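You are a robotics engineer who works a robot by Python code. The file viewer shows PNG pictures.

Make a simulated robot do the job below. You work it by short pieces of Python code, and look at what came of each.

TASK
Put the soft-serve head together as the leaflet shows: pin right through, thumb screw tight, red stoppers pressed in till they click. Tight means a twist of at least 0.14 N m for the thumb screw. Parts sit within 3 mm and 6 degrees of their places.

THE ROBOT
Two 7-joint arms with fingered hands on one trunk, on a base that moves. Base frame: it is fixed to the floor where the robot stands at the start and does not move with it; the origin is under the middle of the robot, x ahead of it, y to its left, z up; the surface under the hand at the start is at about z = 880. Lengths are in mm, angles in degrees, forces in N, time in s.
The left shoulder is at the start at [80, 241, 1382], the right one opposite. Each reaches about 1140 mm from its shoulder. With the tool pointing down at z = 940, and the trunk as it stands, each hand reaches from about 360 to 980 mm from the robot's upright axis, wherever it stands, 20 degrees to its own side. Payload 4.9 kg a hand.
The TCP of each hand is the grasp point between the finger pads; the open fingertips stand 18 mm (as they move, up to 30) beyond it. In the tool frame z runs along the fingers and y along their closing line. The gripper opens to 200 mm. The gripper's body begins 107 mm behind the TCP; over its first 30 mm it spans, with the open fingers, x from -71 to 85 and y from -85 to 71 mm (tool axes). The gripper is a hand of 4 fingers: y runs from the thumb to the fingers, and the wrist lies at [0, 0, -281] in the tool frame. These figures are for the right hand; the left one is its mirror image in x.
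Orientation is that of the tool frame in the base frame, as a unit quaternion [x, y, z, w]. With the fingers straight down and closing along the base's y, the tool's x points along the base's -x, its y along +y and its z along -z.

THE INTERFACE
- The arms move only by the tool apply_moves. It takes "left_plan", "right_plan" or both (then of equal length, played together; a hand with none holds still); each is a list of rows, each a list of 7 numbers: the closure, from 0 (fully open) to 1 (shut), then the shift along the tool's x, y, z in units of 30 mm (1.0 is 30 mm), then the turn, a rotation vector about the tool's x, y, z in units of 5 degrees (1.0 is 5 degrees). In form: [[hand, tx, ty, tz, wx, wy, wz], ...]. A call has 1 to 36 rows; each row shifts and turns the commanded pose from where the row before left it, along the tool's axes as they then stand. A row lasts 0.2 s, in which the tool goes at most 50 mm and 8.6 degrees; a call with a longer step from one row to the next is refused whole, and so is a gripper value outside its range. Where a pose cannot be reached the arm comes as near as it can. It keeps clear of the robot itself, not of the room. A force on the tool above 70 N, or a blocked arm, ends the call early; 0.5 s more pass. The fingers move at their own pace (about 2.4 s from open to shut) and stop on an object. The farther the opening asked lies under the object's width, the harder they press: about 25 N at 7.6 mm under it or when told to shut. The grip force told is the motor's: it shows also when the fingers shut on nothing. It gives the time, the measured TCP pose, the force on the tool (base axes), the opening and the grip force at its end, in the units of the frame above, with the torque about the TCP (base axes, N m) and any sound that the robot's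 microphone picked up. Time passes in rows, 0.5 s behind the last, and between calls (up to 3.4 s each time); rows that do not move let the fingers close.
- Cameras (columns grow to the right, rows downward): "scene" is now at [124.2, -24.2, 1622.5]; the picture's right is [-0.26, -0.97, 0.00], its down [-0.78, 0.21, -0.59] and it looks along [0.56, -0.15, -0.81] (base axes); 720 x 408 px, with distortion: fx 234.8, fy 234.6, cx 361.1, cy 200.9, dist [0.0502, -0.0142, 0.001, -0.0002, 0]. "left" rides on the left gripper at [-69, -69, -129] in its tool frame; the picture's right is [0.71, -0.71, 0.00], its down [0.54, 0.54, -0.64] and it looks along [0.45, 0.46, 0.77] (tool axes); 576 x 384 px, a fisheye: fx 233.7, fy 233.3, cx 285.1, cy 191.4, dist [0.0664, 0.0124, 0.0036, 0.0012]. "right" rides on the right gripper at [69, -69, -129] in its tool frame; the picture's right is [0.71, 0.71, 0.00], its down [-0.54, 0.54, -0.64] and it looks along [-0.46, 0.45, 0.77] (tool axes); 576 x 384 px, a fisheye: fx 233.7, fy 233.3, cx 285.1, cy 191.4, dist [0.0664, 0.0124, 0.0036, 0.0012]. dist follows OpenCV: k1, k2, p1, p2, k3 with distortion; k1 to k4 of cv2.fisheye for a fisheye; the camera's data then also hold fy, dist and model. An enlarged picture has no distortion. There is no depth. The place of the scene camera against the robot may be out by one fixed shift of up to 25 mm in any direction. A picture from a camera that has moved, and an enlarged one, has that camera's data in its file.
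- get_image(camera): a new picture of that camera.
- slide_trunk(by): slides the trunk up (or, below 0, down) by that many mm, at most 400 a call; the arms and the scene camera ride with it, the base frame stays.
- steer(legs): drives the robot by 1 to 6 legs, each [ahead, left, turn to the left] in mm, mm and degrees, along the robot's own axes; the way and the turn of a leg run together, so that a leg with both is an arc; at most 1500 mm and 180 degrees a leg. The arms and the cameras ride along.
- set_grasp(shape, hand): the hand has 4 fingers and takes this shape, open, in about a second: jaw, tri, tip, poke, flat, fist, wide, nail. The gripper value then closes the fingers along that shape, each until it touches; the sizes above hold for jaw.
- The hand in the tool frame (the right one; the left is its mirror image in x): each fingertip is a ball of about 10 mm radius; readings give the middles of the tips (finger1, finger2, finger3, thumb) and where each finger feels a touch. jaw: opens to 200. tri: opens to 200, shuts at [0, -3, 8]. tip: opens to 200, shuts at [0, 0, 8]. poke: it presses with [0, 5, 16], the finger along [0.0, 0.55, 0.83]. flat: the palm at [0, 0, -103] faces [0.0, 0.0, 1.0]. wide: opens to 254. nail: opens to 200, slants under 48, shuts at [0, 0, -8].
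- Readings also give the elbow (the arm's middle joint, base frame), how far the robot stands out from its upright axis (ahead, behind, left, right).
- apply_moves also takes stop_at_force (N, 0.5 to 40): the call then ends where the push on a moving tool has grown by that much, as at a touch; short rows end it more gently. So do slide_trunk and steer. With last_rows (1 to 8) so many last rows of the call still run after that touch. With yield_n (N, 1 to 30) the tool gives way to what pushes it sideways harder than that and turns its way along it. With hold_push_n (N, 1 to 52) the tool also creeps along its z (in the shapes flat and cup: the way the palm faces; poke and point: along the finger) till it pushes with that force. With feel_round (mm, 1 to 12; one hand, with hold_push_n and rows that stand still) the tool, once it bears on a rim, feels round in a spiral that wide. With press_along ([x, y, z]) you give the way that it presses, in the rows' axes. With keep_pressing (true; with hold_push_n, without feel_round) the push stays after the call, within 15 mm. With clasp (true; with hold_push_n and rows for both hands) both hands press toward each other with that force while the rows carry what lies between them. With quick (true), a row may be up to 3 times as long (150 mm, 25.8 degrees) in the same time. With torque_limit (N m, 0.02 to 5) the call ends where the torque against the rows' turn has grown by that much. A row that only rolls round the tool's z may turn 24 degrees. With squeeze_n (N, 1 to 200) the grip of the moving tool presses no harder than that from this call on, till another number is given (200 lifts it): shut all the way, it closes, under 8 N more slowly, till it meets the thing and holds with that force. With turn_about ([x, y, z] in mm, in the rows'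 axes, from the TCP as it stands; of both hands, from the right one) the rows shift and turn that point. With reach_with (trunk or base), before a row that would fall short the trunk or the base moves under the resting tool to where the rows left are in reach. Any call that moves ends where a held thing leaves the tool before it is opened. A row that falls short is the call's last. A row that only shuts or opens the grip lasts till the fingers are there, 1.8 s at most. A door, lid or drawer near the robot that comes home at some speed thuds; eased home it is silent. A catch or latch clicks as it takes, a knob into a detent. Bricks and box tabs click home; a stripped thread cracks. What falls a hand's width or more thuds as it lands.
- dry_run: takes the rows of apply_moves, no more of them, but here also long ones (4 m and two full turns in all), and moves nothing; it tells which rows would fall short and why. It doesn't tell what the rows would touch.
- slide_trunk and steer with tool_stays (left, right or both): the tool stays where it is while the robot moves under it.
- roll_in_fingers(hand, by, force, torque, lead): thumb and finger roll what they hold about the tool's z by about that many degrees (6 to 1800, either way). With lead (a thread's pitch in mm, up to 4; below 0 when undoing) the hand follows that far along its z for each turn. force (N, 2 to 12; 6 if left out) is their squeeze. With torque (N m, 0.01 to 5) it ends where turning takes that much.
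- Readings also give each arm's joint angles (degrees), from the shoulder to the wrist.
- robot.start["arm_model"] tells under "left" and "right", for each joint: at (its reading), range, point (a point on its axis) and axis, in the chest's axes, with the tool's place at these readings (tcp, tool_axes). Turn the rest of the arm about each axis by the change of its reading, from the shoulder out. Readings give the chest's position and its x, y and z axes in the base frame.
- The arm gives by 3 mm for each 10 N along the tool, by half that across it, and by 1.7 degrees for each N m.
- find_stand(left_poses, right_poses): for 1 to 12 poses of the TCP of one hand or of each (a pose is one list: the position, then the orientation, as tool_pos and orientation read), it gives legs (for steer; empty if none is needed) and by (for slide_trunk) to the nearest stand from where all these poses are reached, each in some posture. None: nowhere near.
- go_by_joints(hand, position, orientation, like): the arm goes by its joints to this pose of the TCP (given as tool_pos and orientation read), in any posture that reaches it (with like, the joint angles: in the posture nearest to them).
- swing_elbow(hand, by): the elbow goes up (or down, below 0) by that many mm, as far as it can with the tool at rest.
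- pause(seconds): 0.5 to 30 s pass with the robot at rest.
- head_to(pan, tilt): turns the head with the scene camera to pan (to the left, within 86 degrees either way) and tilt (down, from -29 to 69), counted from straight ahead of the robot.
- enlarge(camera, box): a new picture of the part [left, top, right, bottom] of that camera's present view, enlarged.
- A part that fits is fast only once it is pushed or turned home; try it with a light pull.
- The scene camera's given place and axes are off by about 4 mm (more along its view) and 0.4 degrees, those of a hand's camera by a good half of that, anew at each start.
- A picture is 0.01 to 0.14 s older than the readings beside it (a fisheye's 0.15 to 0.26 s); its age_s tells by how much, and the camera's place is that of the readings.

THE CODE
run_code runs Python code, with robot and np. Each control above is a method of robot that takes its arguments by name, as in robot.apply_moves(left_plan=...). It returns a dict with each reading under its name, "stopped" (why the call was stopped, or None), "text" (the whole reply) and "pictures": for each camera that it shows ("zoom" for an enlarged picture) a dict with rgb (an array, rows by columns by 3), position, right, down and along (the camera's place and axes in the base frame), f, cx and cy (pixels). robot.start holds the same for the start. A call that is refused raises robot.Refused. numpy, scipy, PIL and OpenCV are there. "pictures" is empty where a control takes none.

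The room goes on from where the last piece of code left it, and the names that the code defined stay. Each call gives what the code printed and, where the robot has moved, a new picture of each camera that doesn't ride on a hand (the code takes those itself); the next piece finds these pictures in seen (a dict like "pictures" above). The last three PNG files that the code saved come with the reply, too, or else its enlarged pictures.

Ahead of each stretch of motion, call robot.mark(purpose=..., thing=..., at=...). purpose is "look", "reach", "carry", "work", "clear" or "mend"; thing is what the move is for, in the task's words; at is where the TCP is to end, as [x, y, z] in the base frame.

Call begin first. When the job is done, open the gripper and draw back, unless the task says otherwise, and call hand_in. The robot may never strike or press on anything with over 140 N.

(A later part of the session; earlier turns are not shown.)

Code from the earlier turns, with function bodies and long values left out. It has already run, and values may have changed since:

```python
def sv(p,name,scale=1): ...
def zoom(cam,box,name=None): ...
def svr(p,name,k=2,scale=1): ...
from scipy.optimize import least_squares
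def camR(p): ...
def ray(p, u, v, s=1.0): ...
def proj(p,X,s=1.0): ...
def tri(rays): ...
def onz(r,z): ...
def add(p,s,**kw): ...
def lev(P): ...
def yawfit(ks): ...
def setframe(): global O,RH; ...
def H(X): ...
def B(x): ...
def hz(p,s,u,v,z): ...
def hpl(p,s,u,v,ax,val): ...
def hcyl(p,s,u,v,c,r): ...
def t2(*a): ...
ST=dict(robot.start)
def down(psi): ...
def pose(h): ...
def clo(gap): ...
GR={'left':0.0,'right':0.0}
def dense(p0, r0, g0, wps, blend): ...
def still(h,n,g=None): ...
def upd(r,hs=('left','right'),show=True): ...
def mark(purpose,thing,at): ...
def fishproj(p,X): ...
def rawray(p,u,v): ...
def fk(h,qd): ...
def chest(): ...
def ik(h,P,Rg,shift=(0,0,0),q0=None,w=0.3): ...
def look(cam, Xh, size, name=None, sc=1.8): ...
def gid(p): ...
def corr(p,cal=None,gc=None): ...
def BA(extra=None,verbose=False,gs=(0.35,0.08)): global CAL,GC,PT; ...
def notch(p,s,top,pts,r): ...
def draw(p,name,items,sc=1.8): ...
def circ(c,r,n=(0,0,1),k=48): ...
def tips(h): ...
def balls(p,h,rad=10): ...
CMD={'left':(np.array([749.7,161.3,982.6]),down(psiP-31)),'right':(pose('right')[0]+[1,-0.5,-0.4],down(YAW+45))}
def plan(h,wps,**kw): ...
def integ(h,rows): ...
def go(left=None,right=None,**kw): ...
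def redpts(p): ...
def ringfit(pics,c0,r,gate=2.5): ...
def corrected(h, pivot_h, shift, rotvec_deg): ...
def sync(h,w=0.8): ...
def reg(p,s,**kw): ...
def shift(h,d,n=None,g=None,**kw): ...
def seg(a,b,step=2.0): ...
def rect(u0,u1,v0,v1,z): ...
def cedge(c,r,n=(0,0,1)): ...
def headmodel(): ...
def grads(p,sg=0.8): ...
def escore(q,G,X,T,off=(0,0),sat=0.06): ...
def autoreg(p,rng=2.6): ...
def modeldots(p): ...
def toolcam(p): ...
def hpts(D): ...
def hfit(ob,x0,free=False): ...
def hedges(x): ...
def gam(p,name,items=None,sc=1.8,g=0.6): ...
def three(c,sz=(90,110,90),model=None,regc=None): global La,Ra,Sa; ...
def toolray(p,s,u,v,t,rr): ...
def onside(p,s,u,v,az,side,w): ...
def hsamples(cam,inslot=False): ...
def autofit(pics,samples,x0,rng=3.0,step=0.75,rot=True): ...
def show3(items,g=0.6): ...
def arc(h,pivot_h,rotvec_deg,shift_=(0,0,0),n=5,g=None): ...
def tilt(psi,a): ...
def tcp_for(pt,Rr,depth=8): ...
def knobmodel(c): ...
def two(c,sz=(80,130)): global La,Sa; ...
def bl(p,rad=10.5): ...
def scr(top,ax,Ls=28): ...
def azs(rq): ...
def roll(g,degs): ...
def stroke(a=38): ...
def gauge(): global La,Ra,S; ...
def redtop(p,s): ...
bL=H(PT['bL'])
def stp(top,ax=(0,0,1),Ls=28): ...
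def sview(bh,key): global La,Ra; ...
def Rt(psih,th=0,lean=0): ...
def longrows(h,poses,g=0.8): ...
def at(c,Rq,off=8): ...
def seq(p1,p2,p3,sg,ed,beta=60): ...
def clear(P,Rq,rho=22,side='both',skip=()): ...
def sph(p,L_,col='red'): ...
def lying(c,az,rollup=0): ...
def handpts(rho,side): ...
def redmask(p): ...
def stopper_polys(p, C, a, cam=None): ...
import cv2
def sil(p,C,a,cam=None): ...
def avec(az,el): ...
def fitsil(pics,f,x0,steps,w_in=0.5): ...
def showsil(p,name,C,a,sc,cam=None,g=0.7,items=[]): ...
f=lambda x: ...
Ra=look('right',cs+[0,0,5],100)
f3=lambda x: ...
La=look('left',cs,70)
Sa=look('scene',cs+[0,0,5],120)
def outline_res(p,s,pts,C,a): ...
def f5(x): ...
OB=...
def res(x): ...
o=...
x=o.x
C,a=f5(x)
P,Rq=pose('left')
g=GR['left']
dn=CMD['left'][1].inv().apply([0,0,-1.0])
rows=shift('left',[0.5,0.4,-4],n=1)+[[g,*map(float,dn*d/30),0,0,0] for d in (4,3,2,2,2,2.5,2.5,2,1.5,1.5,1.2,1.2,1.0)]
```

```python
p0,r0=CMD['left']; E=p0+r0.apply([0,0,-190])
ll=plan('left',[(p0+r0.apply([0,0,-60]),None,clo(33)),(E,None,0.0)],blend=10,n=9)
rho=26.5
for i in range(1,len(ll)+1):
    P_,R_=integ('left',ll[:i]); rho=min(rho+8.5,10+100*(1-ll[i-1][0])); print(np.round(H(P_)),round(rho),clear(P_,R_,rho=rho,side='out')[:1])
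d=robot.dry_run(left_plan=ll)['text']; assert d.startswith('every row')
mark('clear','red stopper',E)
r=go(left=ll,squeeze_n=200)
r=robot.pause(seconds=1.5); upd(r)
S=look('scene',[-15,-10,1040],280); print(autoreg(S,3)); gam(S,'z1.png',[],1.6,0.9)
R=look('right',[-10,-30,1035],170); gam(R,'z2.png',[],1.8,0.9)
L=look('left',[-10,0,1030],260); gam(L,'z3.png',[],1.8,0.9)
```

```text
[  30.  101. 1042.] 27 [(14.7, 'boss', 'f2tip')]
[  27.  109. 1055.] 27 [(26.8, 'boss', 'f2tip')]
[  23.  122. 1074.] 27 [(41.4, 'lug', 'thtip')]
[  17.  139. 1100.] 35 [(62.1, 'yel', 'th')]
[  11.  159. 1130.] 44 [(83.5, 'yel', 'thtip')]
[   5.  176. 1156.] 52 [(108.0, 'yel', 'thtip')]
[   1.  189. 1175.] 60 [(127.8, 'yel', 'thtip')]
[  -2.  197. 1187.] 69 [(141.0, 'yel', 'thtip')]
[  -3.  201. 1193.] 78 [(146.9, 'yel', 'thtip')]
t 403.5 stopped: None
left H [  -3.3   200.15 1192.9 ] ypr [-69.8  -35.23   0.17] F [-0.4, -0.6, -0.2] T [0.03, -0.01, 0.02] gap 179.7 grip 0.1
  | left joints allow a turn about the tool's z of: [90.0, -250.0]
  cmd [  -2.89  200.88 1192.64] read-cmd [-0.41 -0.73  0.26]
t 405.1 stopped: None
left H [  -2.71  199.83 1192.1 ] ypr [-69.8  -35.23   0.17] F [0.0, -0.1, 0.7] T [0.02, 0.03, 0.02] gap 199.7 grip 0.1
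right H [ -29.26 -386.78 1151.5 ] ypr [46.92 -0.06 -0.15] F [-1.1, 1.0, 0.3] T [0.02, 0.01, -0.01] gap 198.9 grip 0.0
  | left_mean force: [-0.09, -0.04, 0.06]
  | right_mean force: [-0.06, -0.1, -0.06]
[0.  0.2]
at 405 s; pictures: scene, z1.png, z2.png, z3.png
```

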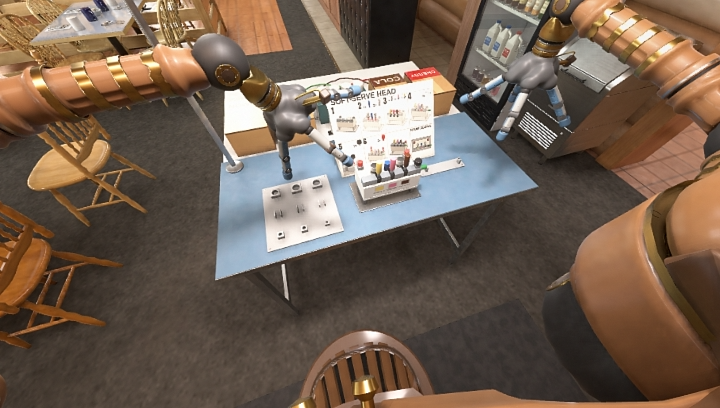

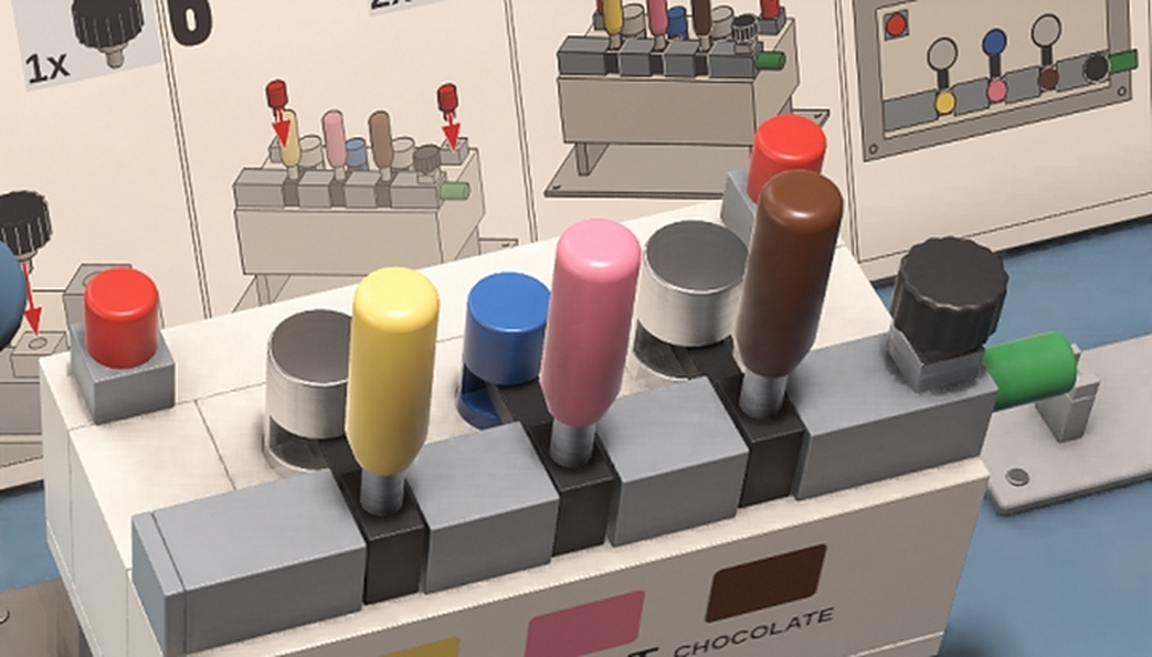

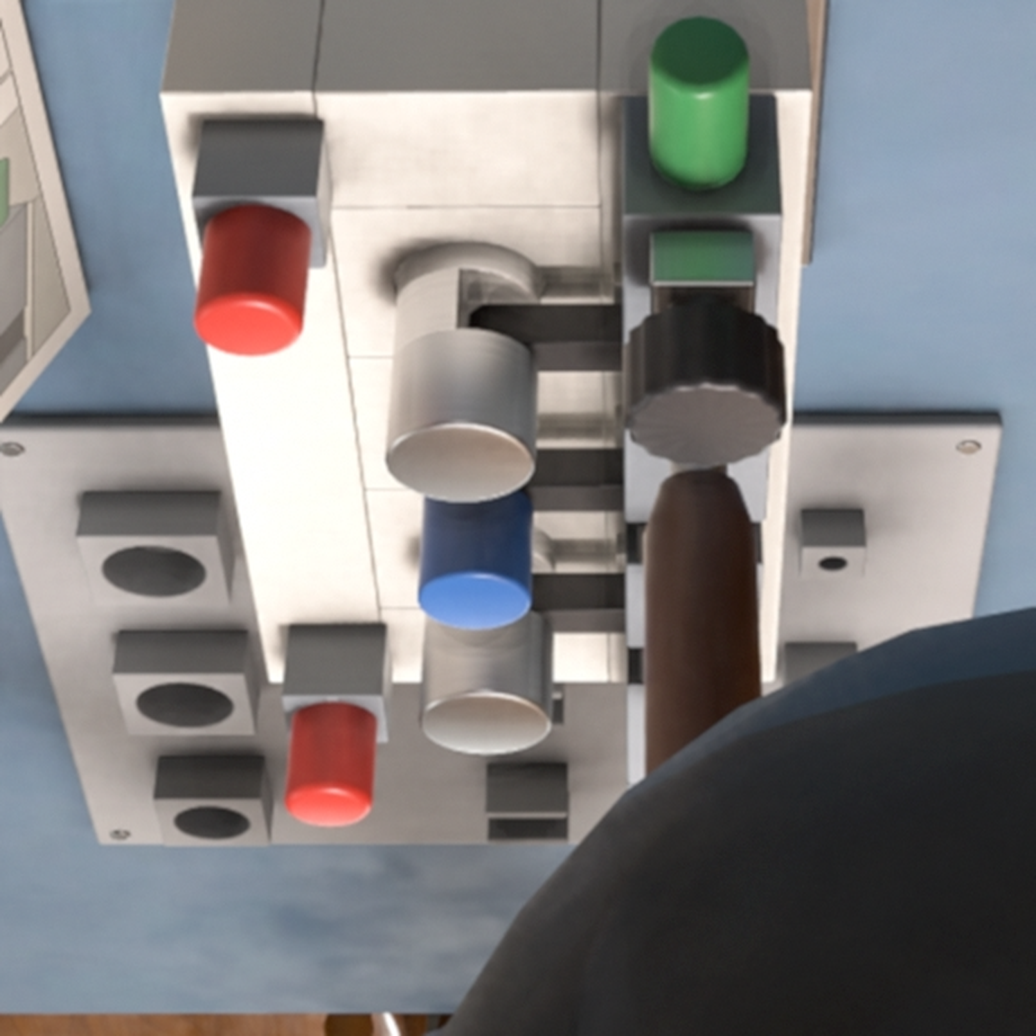

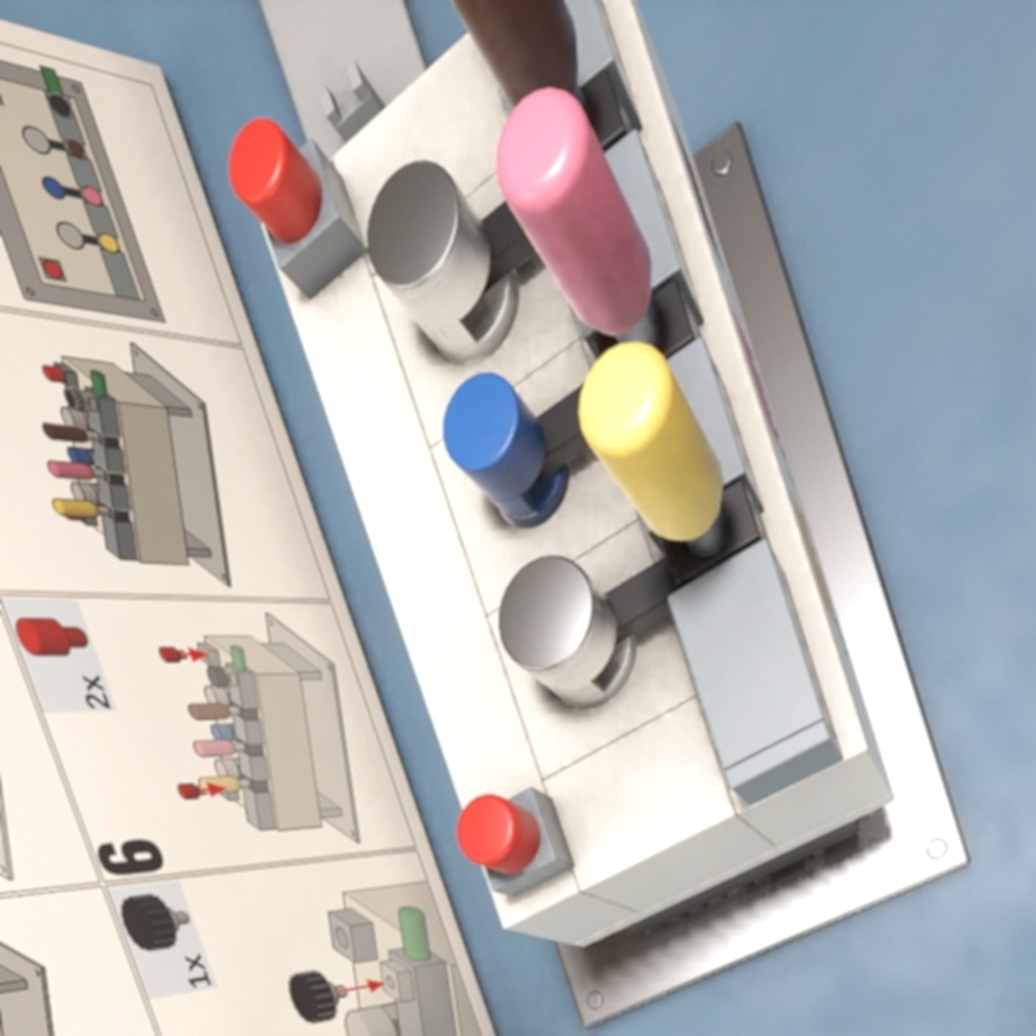

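Request:
hand_in()

```text
Handed in.
```

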